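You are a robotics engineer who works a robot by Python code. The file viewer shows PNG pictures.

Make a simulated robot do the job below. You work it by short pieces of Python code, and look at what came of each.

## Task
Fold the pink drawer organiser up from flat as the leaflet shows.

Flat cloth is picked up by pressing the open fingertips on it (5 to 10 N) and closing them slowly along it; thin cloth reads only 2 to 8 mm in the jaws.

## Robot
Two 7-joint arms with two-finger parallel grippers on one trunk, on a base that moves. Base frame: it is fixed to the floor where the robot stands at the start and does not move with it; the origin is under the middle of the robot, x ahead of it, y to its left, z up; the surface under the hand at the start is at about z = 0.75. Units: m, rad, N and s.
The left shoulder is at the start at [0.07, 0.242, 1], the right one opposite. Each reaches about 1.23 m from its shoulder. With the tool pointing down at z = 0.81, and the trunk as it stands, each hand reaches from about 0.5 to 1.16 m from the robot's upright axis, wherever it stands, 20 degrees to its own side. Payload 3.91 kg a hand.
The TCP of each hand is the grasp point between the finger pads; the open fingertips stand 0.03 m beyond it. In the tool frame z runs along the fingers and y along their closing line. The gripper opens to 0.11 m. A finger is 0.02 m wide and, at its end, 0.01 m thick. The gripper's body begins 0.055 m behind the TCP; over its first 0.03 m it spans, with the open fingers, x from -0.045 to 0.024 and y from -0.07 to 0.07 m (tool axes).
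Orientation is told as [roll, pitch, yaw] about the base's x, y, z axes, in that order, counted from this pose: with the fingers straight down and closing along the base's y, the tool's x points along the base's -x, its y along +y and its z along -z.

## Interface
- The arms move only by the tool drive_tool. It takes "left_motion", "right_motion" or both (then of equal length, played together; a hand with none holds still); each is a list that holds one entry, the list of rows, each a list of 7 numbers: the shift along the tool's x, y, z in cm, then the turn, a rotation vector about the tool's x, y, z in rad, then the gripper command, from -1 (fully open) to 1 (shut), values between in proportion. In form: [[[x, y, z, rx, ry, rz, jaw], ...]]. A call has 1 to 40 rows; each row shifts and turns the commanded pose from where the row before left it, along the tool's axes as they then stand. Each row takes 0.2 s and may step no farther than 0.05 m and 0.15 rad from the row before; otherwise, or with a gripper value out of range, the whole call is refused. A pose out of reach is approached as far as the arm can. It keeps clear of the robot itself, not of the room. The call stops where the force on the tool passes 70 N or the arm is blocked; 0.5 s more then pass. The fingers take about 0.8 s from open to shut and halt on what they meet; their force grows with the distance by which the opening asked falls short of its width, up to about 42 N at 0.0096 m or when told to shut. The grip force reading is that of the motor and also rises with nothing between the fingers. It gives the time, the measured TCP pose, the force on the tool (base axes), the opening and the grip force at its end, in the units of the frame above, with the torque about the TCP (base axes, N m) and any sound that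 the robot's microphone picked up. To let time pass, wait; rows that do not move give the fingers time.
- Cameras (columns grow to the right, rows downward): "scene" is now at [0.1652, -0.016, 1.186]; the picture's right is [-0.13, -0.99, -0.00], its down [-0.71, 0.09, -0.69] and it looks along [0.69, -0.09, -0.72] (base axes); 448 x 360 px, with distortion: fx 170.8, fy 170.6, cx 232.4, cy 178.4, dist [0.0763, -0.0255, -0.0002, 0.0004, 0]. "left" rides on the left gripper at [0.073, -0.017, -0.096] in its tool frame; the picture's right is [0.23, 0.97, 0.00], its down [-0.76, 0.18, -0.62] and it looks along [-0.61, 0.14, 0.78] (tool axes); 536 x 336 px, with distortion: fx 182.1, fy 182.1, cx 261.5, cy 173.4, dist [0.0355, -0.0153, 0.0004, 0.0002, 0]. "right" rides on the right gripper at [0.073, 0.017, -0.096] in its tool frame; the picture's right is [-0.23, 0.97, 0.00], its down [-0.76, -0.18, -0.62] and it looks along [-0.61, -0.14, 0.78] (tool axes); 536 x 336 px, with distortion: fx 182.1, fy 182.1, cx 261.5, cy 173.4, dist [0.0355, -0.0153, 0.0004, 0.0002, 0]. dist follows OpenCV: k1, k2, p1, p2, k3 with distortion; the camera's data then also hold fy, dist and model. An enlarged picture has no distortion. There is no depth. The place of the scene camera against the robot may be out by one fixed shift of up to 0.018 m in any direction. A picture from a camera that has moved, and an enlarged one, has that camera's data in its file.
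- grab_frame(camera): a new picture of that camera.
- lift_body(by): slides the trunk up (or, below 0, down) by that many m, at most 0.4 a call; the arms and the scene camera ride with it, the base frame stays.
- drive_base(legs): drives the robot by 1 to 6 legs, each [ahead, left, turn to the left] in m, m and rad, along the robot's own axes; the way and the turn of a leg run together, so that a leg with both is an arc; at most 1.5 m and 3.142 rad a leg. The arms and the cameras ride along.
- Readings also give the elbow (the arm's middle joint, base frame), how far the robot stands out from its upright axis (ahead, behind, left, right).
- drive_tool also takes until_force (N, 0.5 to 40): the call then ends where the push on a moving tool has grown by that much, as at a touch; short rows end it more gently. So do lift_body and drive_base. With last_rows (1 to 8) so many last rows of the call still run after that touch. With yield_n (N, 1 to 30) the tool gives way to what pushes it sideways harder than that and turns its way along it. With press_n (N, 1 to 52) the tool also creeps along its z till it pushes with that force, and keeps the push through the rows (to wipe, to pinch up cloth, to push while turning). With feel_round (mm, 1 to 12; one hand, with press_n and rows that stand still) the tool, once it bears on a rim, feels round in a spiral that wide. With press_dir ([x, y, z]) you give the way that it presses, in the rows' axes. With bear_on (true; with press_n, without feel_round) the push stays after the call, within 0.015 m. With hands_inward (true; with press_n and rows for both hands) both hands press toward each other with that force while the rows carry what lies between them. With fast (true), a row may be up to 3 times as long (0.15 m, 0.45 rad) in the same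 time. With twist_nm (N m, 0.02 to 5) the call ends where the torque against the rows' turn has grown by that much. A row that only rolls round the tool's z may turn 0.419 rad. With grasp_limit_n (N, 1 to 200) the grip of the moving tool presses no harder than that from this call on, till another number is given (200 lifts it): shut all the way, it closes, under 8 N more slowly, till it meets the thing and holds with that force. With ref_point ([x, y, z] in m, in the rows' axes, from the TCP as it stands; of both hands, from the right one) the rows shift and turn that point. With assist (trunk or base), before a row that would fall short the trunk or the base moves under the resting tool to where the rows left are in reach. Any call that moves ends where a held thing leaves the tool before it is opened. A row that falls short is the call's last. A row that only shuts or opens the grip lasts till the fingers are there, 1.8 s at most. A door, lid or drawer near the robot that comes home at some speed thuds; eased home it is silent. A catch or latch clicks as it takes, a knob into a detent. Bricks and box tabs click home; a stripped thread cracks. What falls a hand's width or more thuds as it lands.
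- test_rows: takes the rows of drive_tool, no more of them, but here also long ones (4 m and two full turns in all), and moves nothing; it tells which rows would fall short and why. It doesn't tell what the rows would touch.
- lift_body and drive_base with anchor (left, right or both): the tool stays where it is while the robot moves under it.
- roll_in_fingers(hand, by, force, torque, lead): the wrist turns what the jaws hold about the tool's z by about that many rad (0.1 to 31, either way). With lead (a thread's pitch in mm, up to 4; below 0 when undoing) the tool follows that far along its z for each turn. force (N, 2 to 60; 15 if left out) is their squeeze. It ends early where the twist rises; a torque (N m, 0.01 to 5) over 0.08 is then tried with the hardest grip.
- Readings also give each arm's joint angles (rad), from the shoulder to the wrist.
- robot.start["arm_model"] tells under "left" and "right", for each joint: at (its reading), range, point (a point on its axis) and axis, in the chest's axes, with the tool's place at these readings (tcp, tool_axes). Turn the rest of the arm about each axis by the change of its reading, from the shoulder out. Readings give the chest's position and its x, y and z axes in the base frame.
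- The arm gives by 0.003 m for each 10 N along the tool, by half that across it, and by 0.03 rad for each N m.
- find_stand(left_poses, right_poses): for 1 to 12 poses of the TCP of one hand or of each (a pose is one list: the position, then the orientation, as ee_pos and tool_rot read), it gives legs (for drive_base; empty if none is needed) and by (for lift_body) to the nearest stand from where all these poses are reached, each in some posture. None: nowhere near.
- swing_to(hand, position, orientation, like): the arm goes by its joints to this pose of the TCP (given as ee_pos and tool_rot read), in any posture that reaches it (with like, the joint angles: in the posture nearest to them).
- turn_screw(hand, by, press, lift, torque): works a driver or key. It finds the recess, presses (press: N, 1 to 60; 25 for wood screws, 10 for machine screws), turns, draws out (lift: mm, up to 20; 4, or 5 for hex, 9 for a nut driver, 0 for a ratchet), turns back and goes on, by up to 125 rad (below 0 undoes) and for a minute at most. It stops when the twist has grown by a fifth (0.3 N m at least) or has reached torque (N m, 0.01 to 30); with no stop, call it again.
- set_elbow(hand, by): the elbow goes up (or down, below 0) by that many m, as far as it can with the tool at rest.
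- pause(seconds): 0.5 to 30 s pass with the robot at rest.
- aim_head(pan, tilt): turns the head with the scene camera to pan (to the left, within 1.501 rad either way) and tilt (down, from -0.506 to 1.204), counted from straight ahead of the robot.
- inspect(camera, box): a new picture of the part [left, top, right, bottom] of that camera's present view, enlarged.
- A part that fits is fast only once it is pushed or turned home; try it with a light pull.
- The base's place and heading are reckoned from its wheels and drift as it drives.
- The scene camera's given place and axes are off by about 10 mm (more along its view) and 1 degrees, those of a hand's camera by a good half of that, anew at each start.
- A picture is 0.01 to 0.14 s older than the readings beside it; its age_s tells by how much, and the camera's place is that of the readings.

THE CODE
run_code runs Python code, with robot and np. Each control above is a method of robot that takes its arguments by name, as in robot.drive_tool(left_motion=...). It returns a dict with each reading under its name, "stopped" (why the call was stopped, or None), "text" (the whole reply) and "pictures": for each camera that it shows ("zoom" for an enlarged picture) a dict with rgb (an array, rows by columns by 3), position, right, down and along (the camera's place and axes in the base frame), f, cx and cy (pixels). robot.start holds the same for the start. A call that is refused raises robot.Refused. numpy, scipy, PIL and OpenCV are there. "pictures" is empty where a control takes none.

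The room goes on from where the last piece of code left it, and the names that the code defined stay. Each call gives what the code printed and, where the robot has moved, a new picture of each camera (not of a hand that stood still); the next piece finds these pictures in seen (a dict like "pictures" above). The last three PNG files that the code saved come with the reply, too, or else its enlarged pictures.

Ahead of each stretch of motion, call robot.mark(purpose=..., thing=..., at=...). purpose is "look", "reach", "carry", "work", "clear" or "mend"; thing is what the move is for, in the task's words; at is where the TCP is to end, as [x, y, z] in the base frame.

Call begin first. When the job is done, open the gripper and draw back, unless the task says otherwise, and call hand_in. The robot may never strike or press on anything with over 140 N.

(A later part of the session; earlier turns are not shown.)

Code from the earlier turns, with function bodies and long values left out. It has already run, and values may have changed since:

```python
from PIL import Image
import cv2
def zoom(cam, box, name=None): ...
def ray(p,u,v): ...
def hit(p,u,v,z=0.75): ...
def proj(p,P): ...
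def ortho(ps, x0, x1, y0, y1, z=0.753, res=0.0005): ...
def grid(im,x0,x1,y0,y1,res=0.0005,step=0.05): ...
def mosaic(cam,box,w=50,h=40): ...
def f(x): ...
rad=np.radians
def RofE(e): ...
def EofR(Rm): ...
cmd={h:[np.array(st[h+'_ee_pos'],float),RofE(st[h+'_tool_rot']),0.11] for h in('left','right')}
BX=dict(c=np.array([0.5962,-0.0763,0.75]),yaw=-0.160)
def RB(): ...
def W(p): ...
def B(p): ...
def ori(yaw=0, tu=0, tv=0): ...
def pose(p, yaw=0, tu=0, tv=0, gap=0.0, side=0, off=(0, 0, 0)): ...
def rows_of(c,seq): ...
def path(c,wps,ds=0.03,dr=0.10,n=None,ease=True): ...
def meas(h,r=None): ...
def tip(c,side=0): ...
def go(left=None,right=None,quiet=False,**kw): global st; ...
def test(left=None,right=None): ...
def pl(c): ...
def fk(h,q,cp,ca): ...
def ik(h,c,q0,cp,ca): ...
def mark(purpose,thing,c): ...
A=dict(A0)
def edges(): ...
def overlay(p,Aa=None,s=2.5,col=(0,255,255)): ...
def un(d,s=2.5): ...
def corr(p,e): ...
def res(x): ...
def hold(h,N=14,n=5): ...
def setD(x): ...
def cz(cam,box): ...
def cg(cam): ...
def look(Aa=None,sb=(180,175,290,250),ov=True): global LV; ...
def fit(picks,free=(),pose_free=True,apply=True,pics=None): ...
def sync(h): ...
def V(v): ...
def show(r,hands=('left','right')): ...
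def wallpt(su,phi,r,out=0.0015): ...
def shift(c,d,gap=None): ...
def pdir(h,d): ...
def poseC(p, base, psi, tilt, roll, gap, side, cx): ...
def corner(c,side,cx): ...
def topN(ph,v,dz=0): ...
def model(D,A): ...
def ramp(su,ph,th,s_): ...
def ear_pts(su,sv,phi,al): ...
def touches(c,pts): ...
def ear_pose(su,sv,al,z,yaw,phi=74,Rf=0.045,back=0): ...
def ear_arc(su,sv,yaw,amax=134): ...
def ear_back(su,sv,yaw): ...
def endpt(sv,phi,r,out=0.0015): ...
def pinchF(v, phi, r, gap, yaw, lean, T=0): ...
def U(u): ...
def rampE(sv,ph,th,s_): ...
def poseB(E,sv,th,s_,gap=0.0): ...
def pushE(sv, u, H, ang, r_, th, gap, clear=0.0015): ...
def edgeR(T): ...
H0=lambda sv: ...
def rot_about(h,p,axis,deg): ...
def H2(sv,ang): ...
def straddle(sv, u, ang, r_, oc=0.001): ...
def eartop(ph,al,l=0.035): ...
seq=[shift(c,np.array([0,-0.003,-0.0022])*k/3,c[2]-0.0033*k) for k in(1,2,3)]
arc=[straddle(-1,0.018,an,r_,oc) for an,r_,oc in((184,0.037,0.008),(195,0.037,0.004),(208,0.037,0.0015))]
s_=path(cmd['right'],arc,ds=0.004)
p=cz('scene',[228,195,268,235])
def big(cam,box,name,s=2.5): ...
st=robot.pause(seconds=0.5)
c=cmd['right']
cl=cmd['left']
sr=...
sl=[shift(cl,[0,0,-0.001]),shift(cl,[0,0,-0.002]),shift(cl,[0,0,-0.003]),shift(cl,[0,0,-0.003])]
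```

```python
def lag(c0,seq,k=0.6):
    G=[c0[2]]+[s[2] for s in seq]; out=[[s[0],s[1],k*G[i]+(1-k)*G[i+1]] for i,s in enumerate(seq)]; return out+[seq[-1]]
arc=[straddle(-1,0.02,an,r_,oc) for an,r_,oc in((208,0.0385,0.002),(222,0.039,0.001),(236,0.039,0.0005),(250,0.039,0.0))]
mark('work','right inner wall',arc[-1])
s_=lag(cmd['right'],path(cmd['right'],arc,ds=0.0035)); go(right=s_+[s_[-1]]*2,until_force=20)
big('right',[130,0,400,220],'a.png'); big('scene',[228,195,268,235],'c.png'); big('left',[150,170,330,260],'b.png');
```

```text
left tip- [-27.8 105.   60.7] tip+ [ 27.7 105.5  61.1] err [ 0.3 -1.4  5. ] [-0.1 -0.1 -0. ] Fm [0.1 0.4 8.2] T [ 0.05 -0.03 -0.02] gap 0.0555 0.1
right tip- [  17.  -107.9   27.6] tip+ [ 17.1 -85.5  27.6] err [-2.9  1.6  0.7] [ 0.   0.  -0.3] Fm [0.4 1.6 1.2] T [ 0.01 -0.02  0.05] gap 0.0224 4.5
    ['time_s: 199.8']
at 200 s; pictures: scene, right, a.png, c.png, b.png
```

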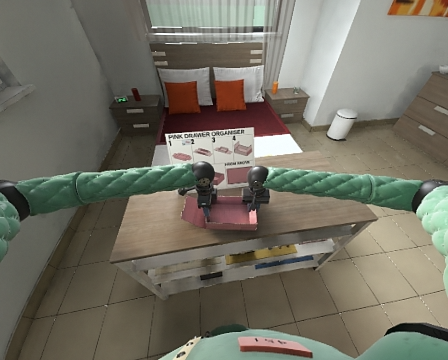

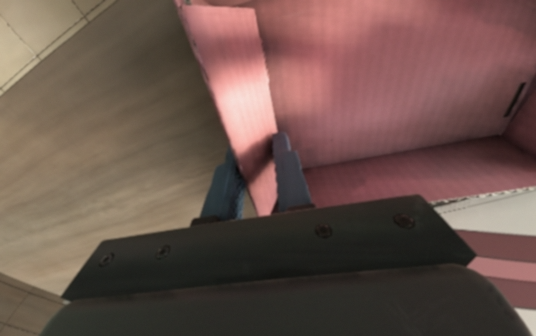

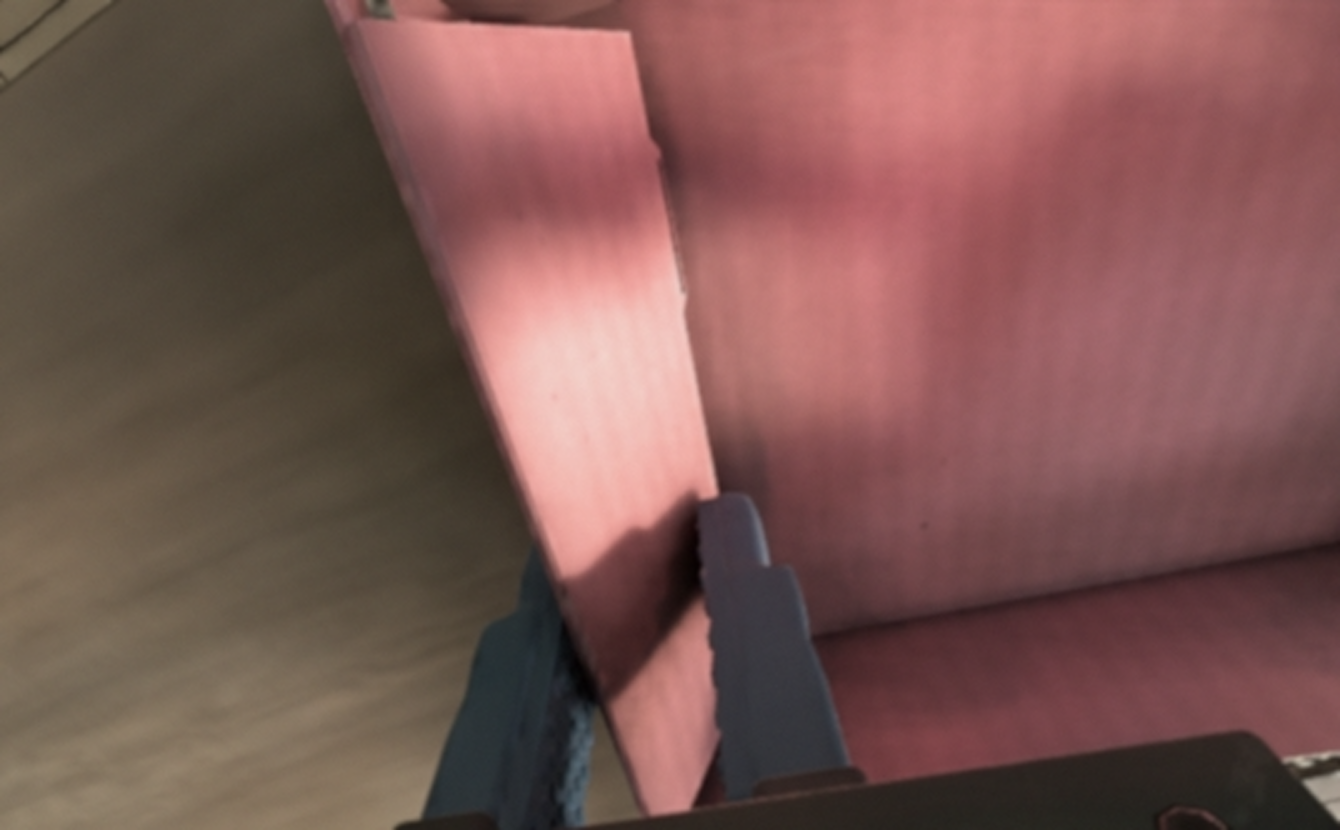

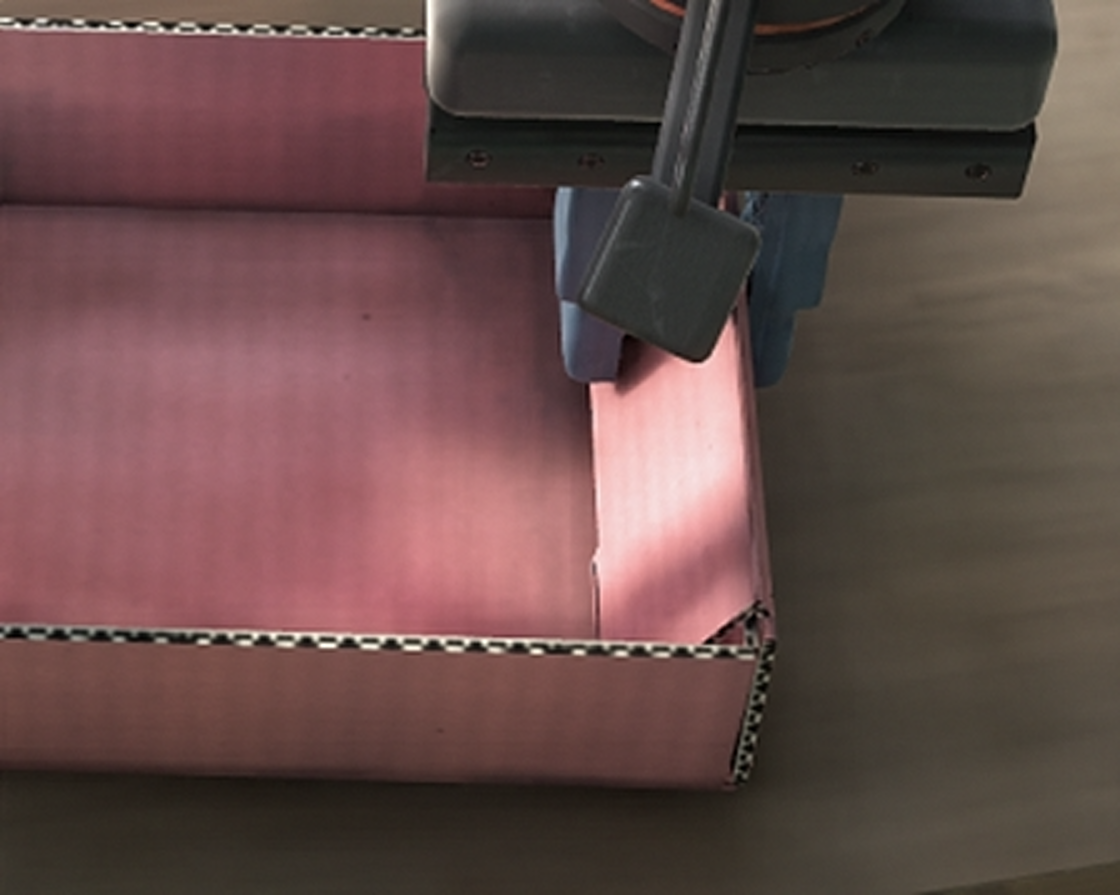

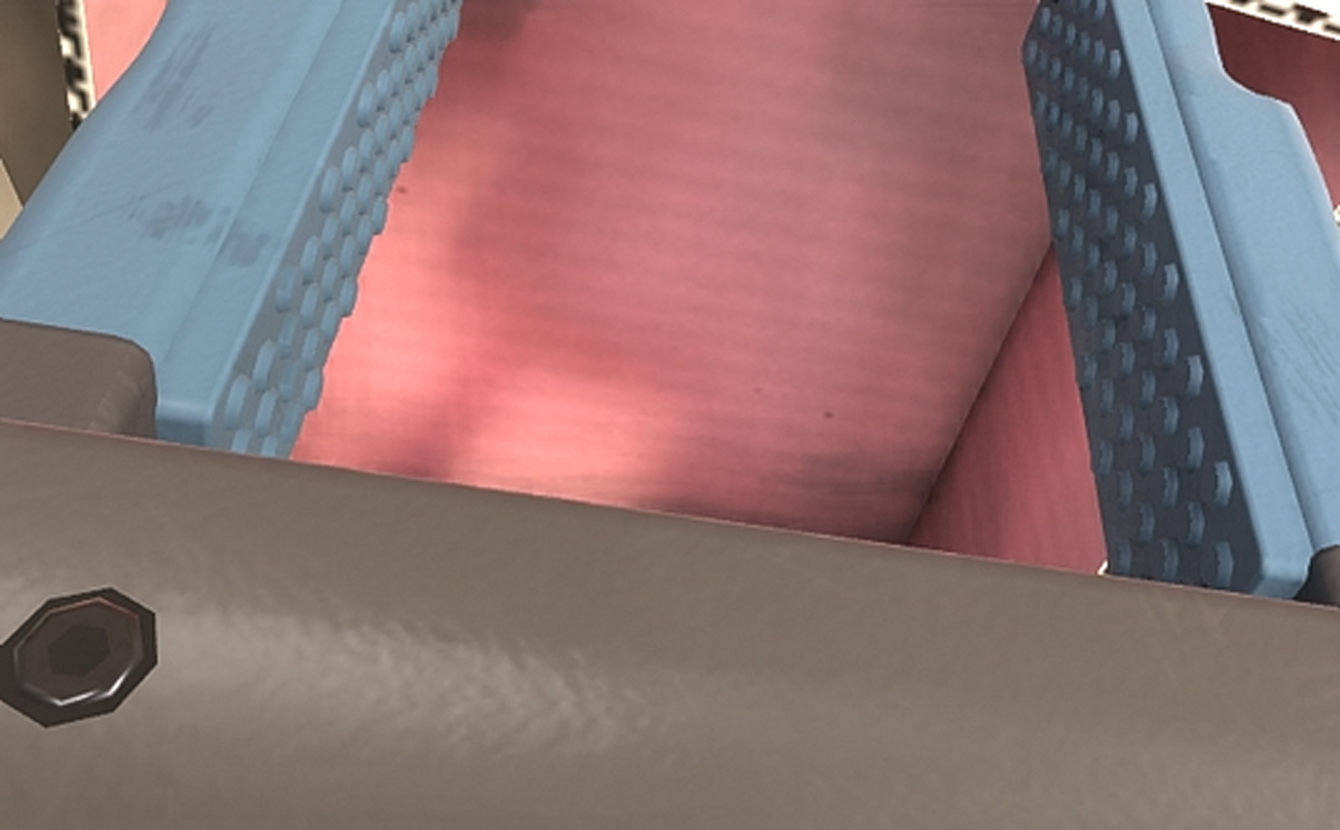

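```python
c=cmd['right']; g0=c[2]; print(g0)
seq=[shift(c,[0,-(g0-max(g_,0.009))/2,dz],g_) for g_,dz in((g0-0.0035,-0.001),(g0-0.007,-0.0018),(g0-0.0105,-0.0023),(0.008,-0.0026),(0.004,-0.003))]
mark('work','right inner wall',seq[-1]); s_=lag(c,seq,0.0); go(right=s_+[s_[-1]]*3,until_force=25)
print([l for l in st['text'].split('\n') if 'sound' in l.lower() or 'click' in l.lower()])
big('right',[130,0,400,220],'a.png'); big('scene',[228,195,268,235],'c.png');
```

```text
0.02259171783562597
left tip- [-27.6 104.7  60.7] tip+ [ 27.4 105.2  61. ] err [ 0.3 -1.7  4.9] [-0.1  0.  -0. ] Fm [-0.  -0.1  7.7] T [0.05 0.01 0.01] gap 0.055 0.1
right tip- [  17.7 -108.5   23.8] tip+ [ 17.8 -99.8  23.8] err [-2.2  1.  -0.1] [-0.1  0.  -0.3] Fm [0.2 1.9 1.6] T [ 0.11 -0.05 -0.04] gap 0.0087 19.4
    ['time_s: 202.2']
[]
at 203 s; pictures: scene, right, a.png, c.png
```

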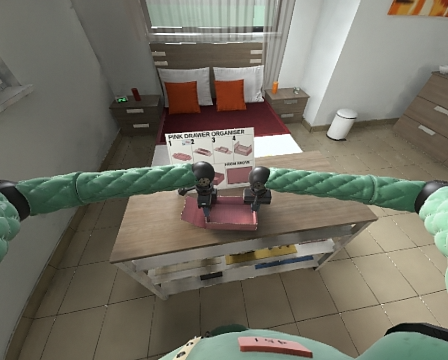

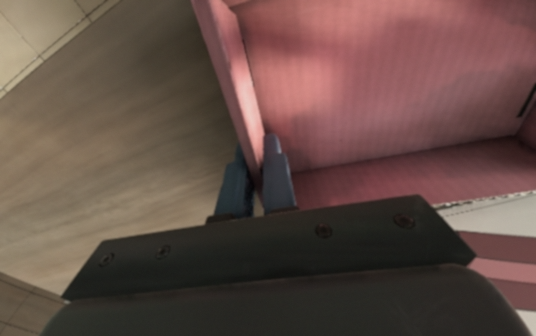

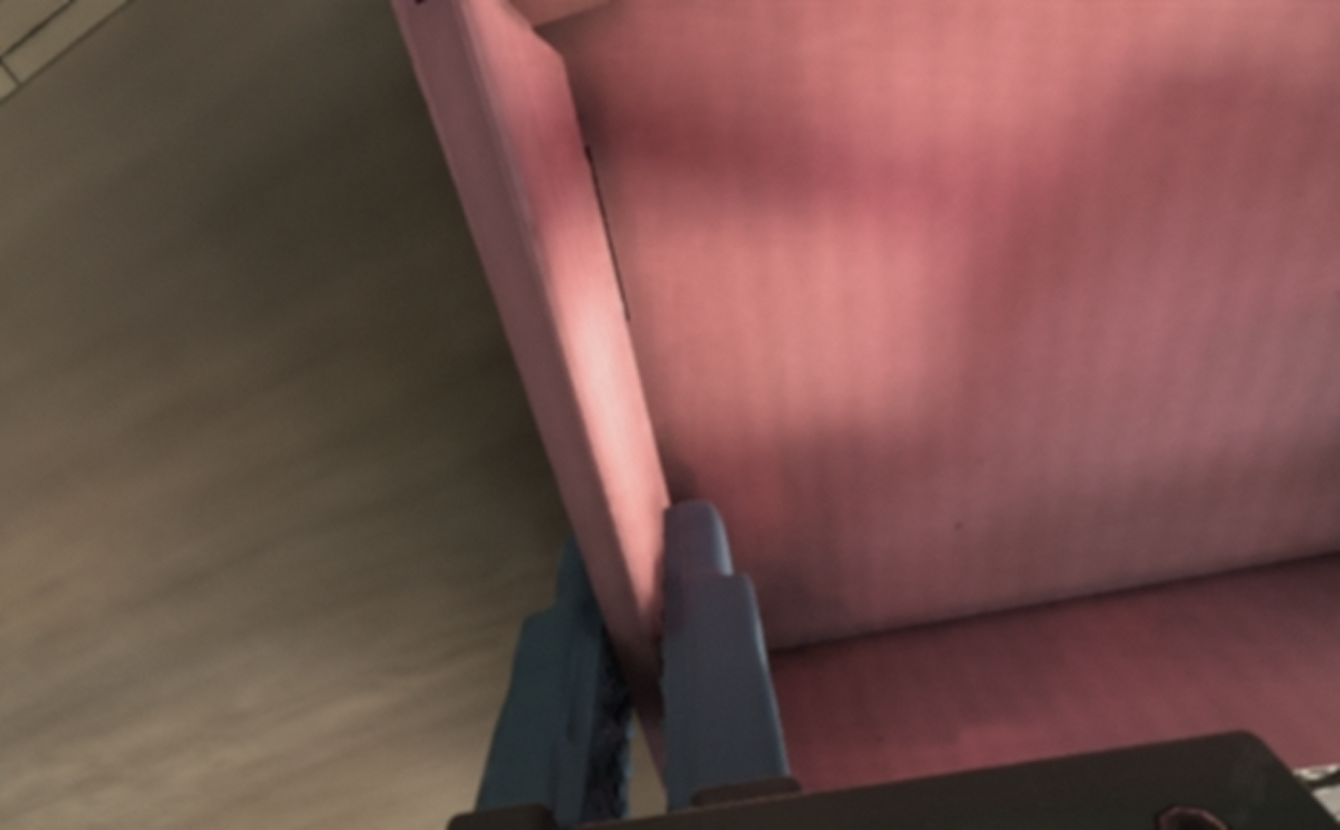

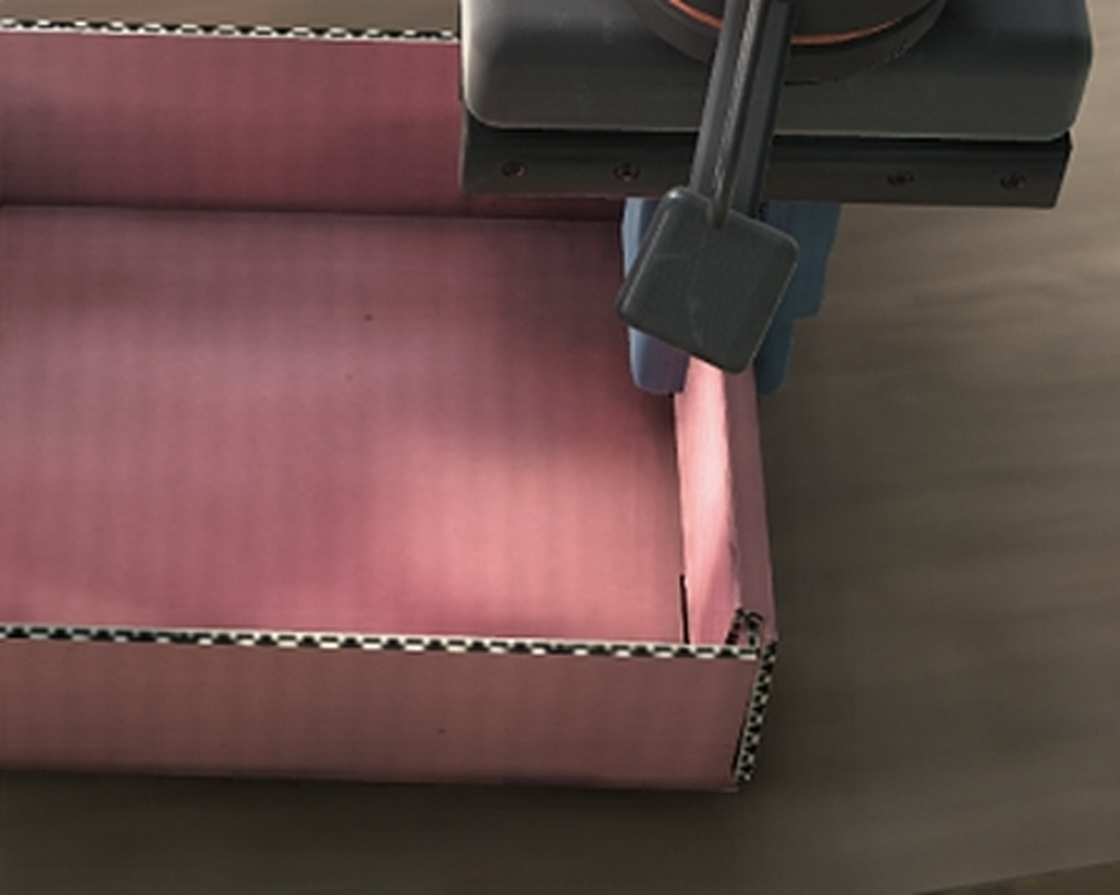

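```python
c=cmd['right']; seq=[shift(c,[0,0.0005,-0.002*k]) for k in range(1,6)]
mark('work','right inner wall',seq[-1]); go(right=seq+[seq[-1]]*3)
print(st['text'][-500:], [k for k in st if k not in robot.start])
big('right',[130,0,400,220],'a.png'); big('scene',[245,202,265,228],'c.png');
```

```text
left tip- [-27.8 104.8  60.6] tip+ [ 27.4 105.1  61. ] err [ 0.2 -1.7  4.9] [ 0.  -0.1 -0.2] Fm [1.1 0.7 7.7] T [0.05 0.01 0.01] gap 0.0552 0.0
right tip- [  18.5 -109.6   24.6] tip+ [  18.6 -101.    24.6] err [-1.4 -0.5 10.7] [-0.3  0.2 -0.2] Fm [-2.6 -5.3 25.7] T [-0.04  0.02 -0.04] gap 0.0086 18.3
    ['time_s: 204.3']
_finger_gap: 0.0086
right_finger_force: 18.3
right_joint angles: [0.939, 0.848, -1.4, 2.098, 1.052, -1.511, 1.384]
right_elbow: [0.3852, -0.6219, 1.0458]
right joints allow a turn about the tool's z of: [2.094, -4.538]
trunk travel left (down, up): [-0.713, 0.227]
robot x, y, heading: [0.0022, 0.0003, 0.001]
stands out: [0.658, 0.27, 0.606, 0.71]
chest position: [0.0075, -0.0013, 1.2662]
chest axes: [[1.0, 0.0, -0.0063], [0.0, 1.0, 0.0009], [0.0063, -0.0009, 1.0]]
head pan, tilt: [-0.131, 0.792] ['left_mean force', 'right_mean force', "right joints allow a turn about the tool's z of"]
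at 204 s; pictures: scene, a.png, c.png
```

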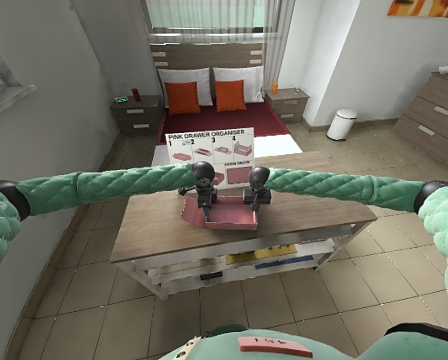

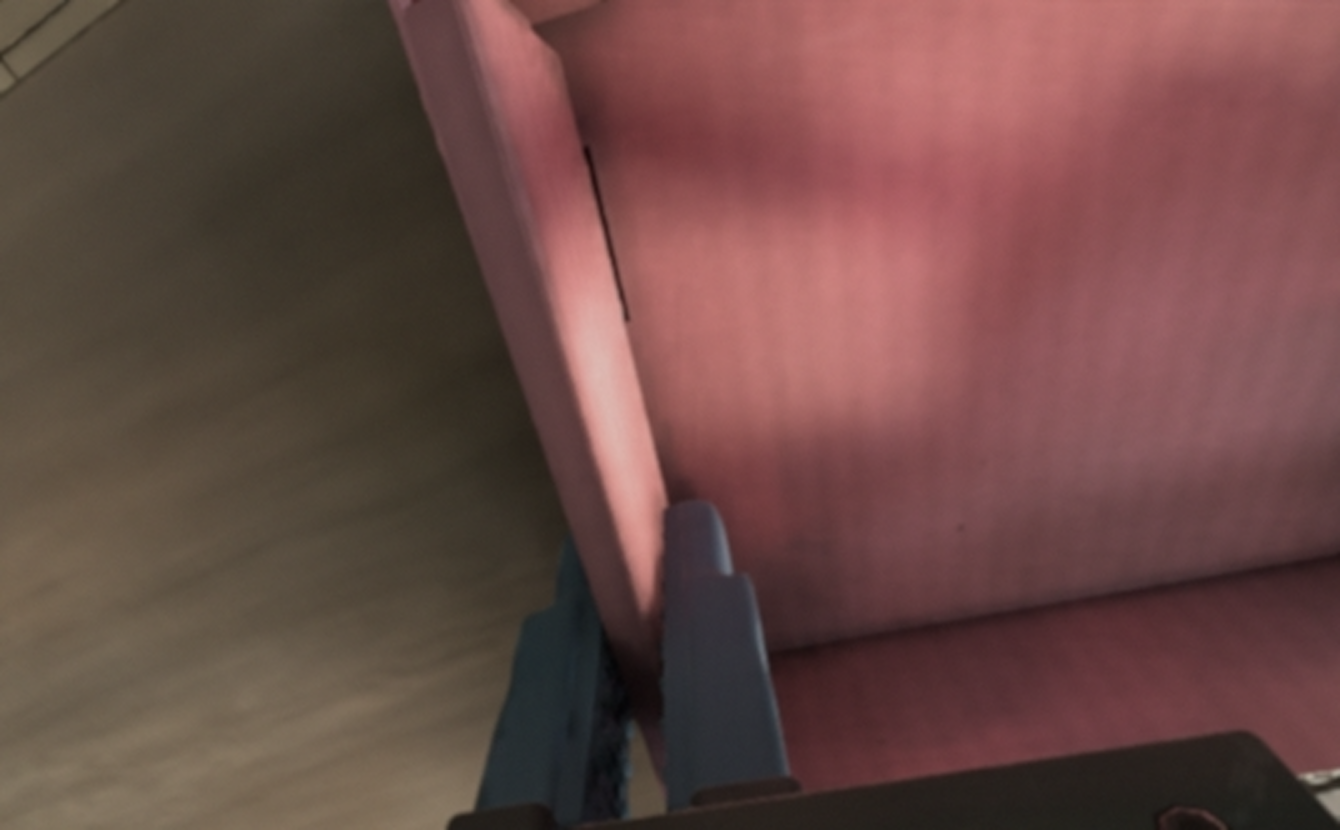

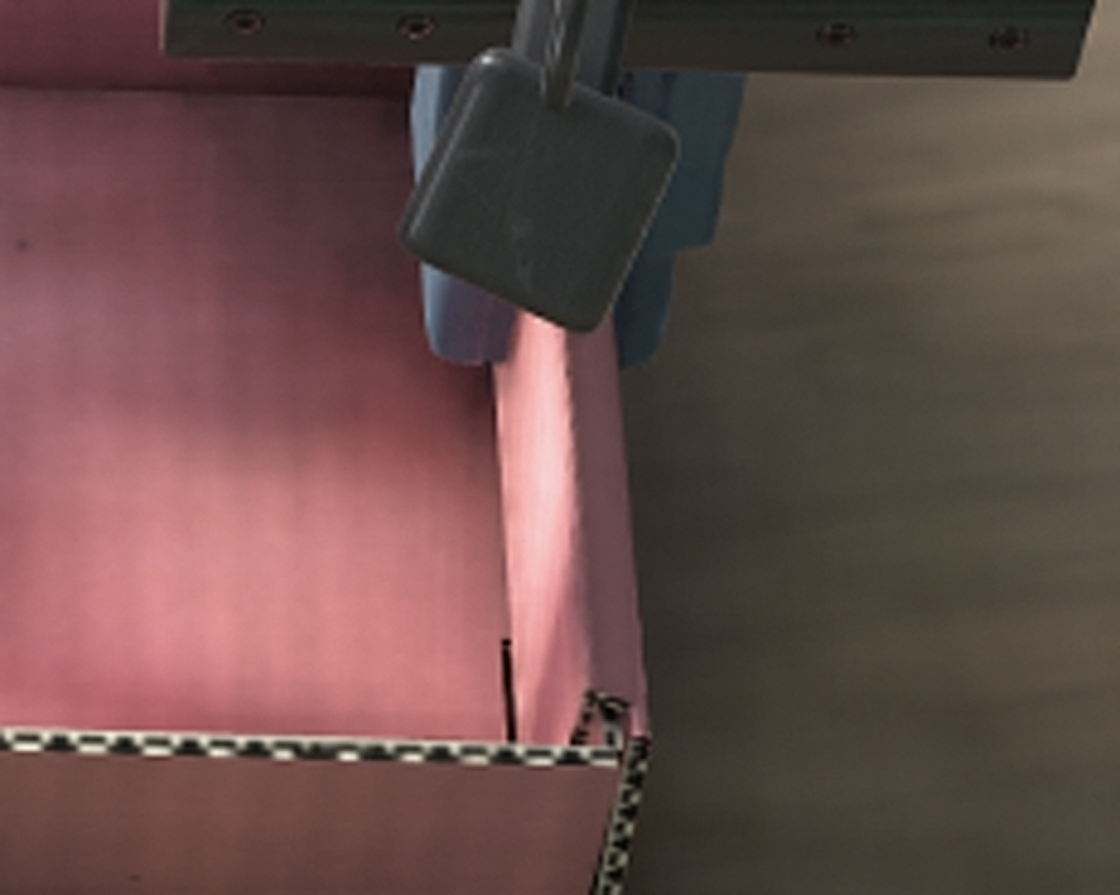

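```python
c=cmd['right']; seq=[shift(c,[0,-0.001*k,-0.0018*k]) for k in range(1,5)]
mark('work','right inner wall',seq[-1]); go(right=seq+[seq[-1]]*3)
big('right',[130,0,400,220],'a.png'); big('scene',[245,202,265,228],'c.png');
```

```text
left tip- [-27.9 104.9  60.7] tip+ [ 27.5 105.5  60.9] err [ 0.2 -1.3  4.9] [-0.3  0.1  0.2] Fm [ 1.1 -1.8  7.4] T [0.   0.04 0.06] gap 0.0554 0.0
right tip- [  19.3 -110.2   17.3] tip+ [  19.3 -101.5   17.3] err [-0.8  2.8 10.6] [-0.1 -0.1 -0.2] Fm [-1.7  6.5 26.7] T [ 0.05  0.07 -0.03] gap 0.0087 18.4
    ['time_s: 205.8']
at 206 s; pictures: scene, right, a.png, c.png
```

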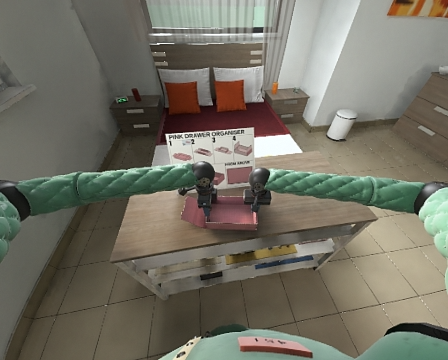

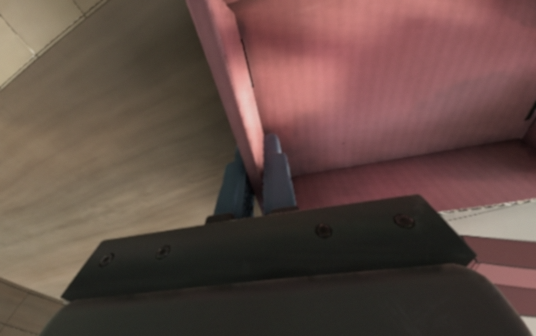

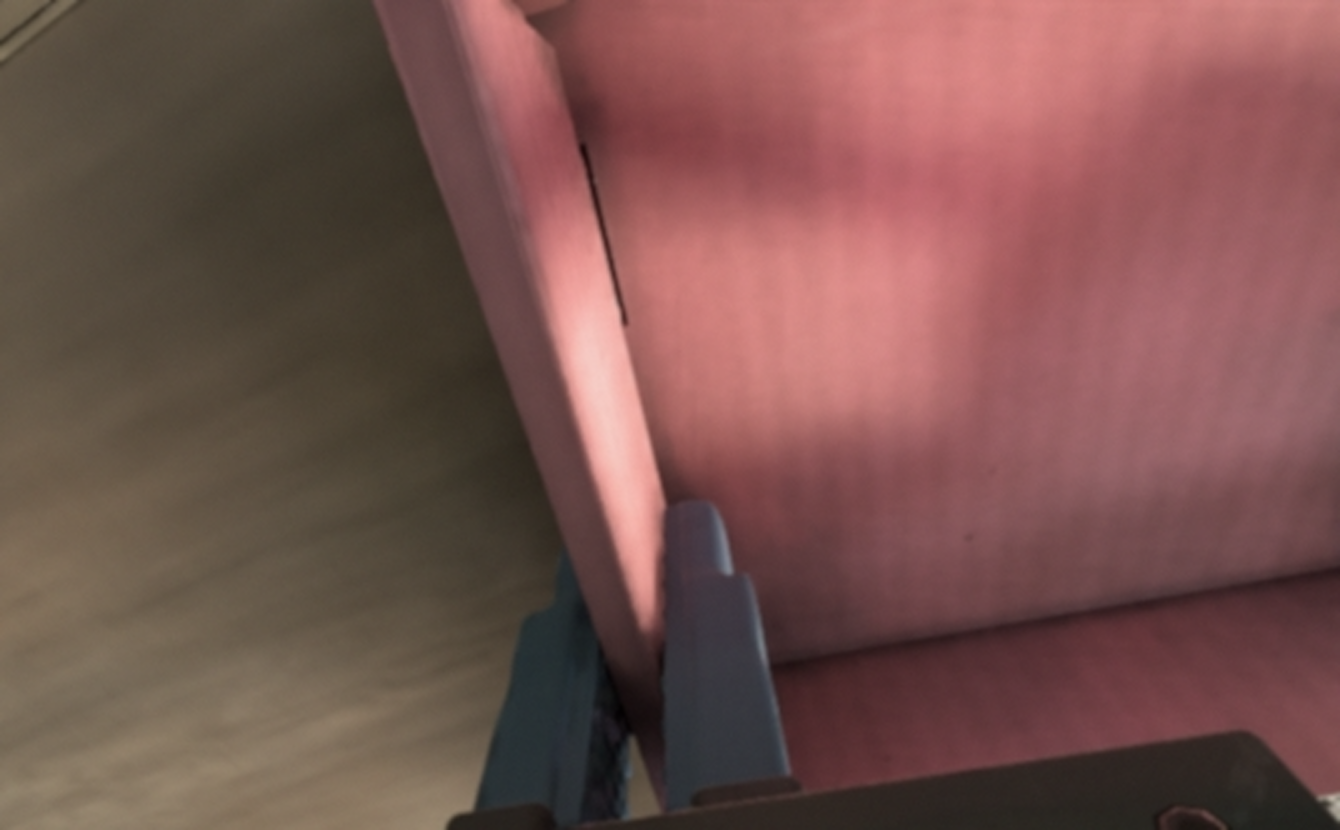

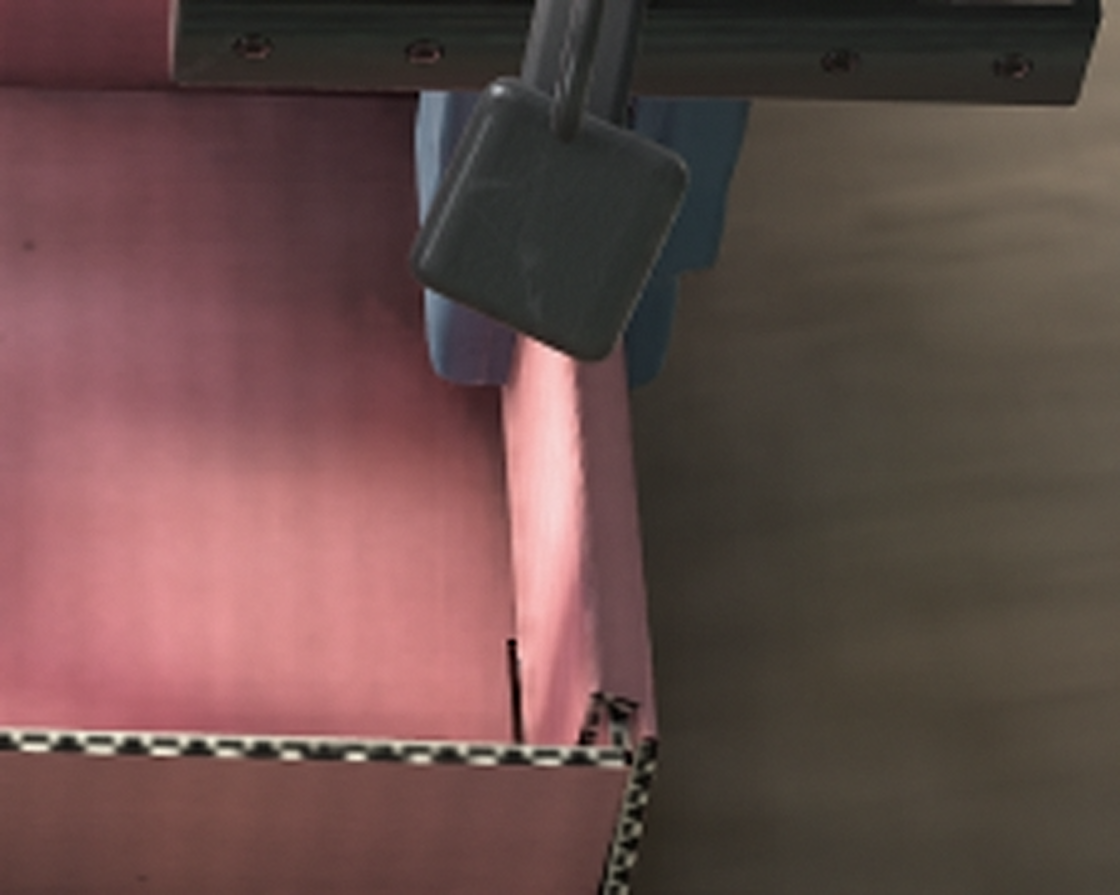

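```python
big('right',[205,10,295,100],'a.png'); big('right',[170,0,260,56],'b.png'); 
p=cz('scene',[249,216,263,232]); A.update(N=87,F=86,R=90,R1=90,R2=90)
Image.fromarray(np.hstack([cv2.resize(p['rgb'],None,fx=2,fy=2,interpolation=cv2.INTER_CUBIC),overlay(p,s=2)])).save('c.png')
```

```text
at 206 s; pictures: a.png, b.png, c.png
```

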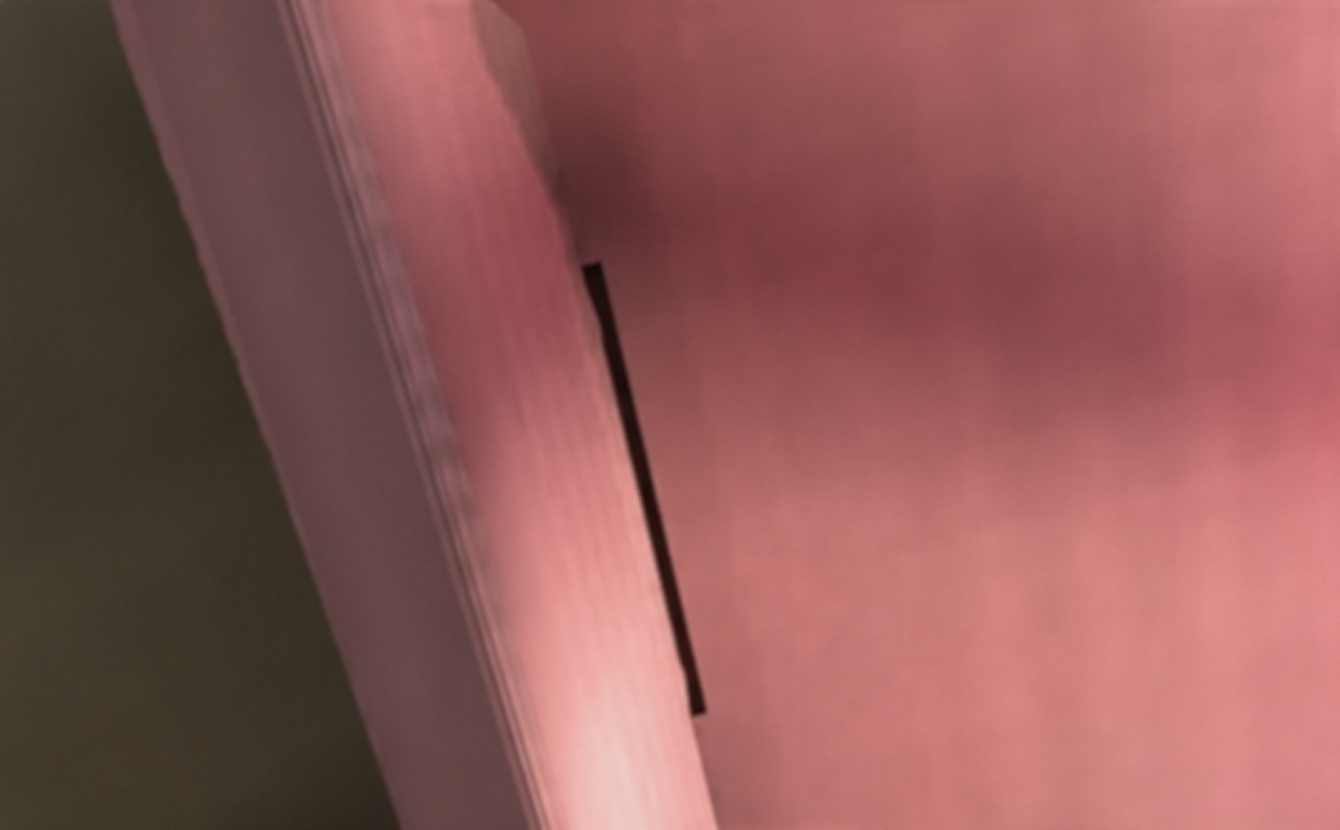

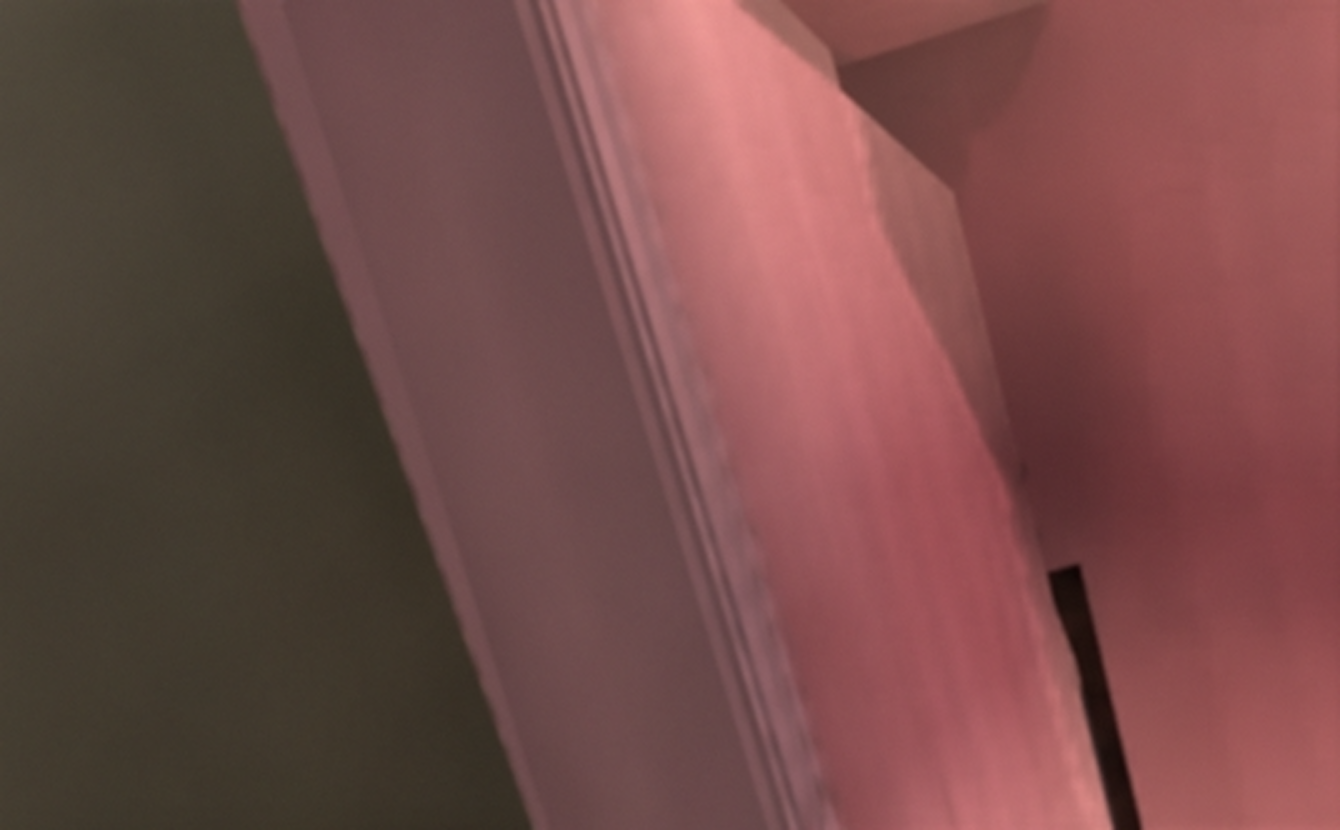

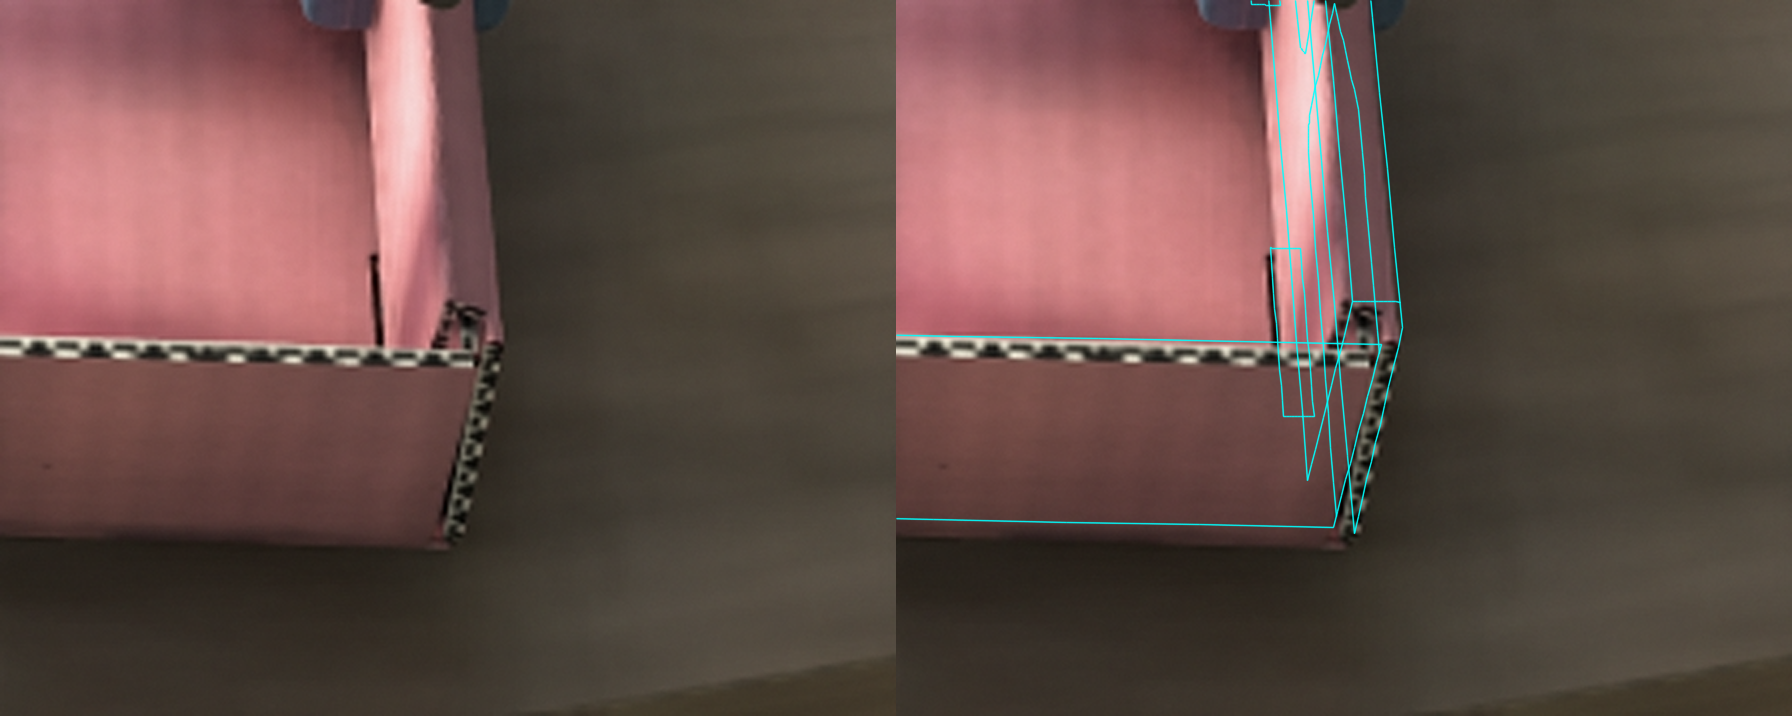

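```python
c=cmd['right']; seq=[shift(c,[0,0.001*k,0.004*k]) for k in (1,2)]
mark('work','right inner wall',seq[-1]); go(right=seq+[seq[-1]]); go(right=[cmd['right']]*2,grasp_limit_n=6)
c=cmd['left']; seq=[shift(c,[0,-0.0005,-0.002])]+[shift(c,[0,-0.0005-0.0007*k,-0.002-0.0011*k],c[2]-0.0032*k) for k in(1,2,3)]
mark('work','left ears',seq[-1]); go(left=seq+[seq[-1]]*3)
A.update(N=90,F=90,NL=86,FL=86); look(sb=(190,185,270,240))
big('scene',[249,216,263,232],'b.png',2);
```

```text
left tip- [-27.9 105.   60.7] tip+ [ 27.5 105.6  60.9] err [ 0.2 -1.4  4.9] [0.  0.1 0.1] F [-0.1  0.4  7.4] T [0.05 0.03 0.07] gap 0.0554 0.0
right tip- [  19.3 -110.3   17.2] tip+ [  19.3 -101.6   17.2] err [-0.8  0.8  2.5] [-0.2 -0.1 -0.2] F [-1.6  3.1  8.5] T [ 0.06 -0.05  0.01] gap 0.0087 18.1
    ['time_s: 206.5']
left tip- [-27.9 105.   60.7] tip+ [ 27.5 105.6  60.9] err [ 0.2 -1.4  4.9] [0.  0.1 0.1] Fm [0.2 0.1 6.1] T [-0.01  0.06  0.1 ] gap 0.0554 0.1
right tip- [  19.3 -110.3   17.2] tip+ [  19.3 -101.6   17.2] err [-0.8  0.8  2.5] [-0.3 -0.1 -0.3] Fm [-0.9  3.   7.4] T [ 0.08 -0.08  0.01] gap 0.0087 18.5
    ['time_s: 207.0']
left tip- [-22.4 102.   58.3] tip+ [ 24.1 102.4  58.8] err [ 1.1 -1.9  7.9] [-0.  -0.3 -0. ] Fm [-1.   2.4 20.1] T [0.17 0.01 0.04] gap 0.0466 0.0
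right tip- [  19.2 -110.4   17.2] tip+ [  19.2 -101.7   17.2] err [-0.8  0.7  2.5] [-0.3 -0.1 -0.3] Fm [0.8 2.7 8. ] T [ 0.06 -0.   -0.01] gap 0.0087 18.1
    ['time_s: 208.5']
at 209 s; pictures: scene, left, a.png, c.png, b.png
```

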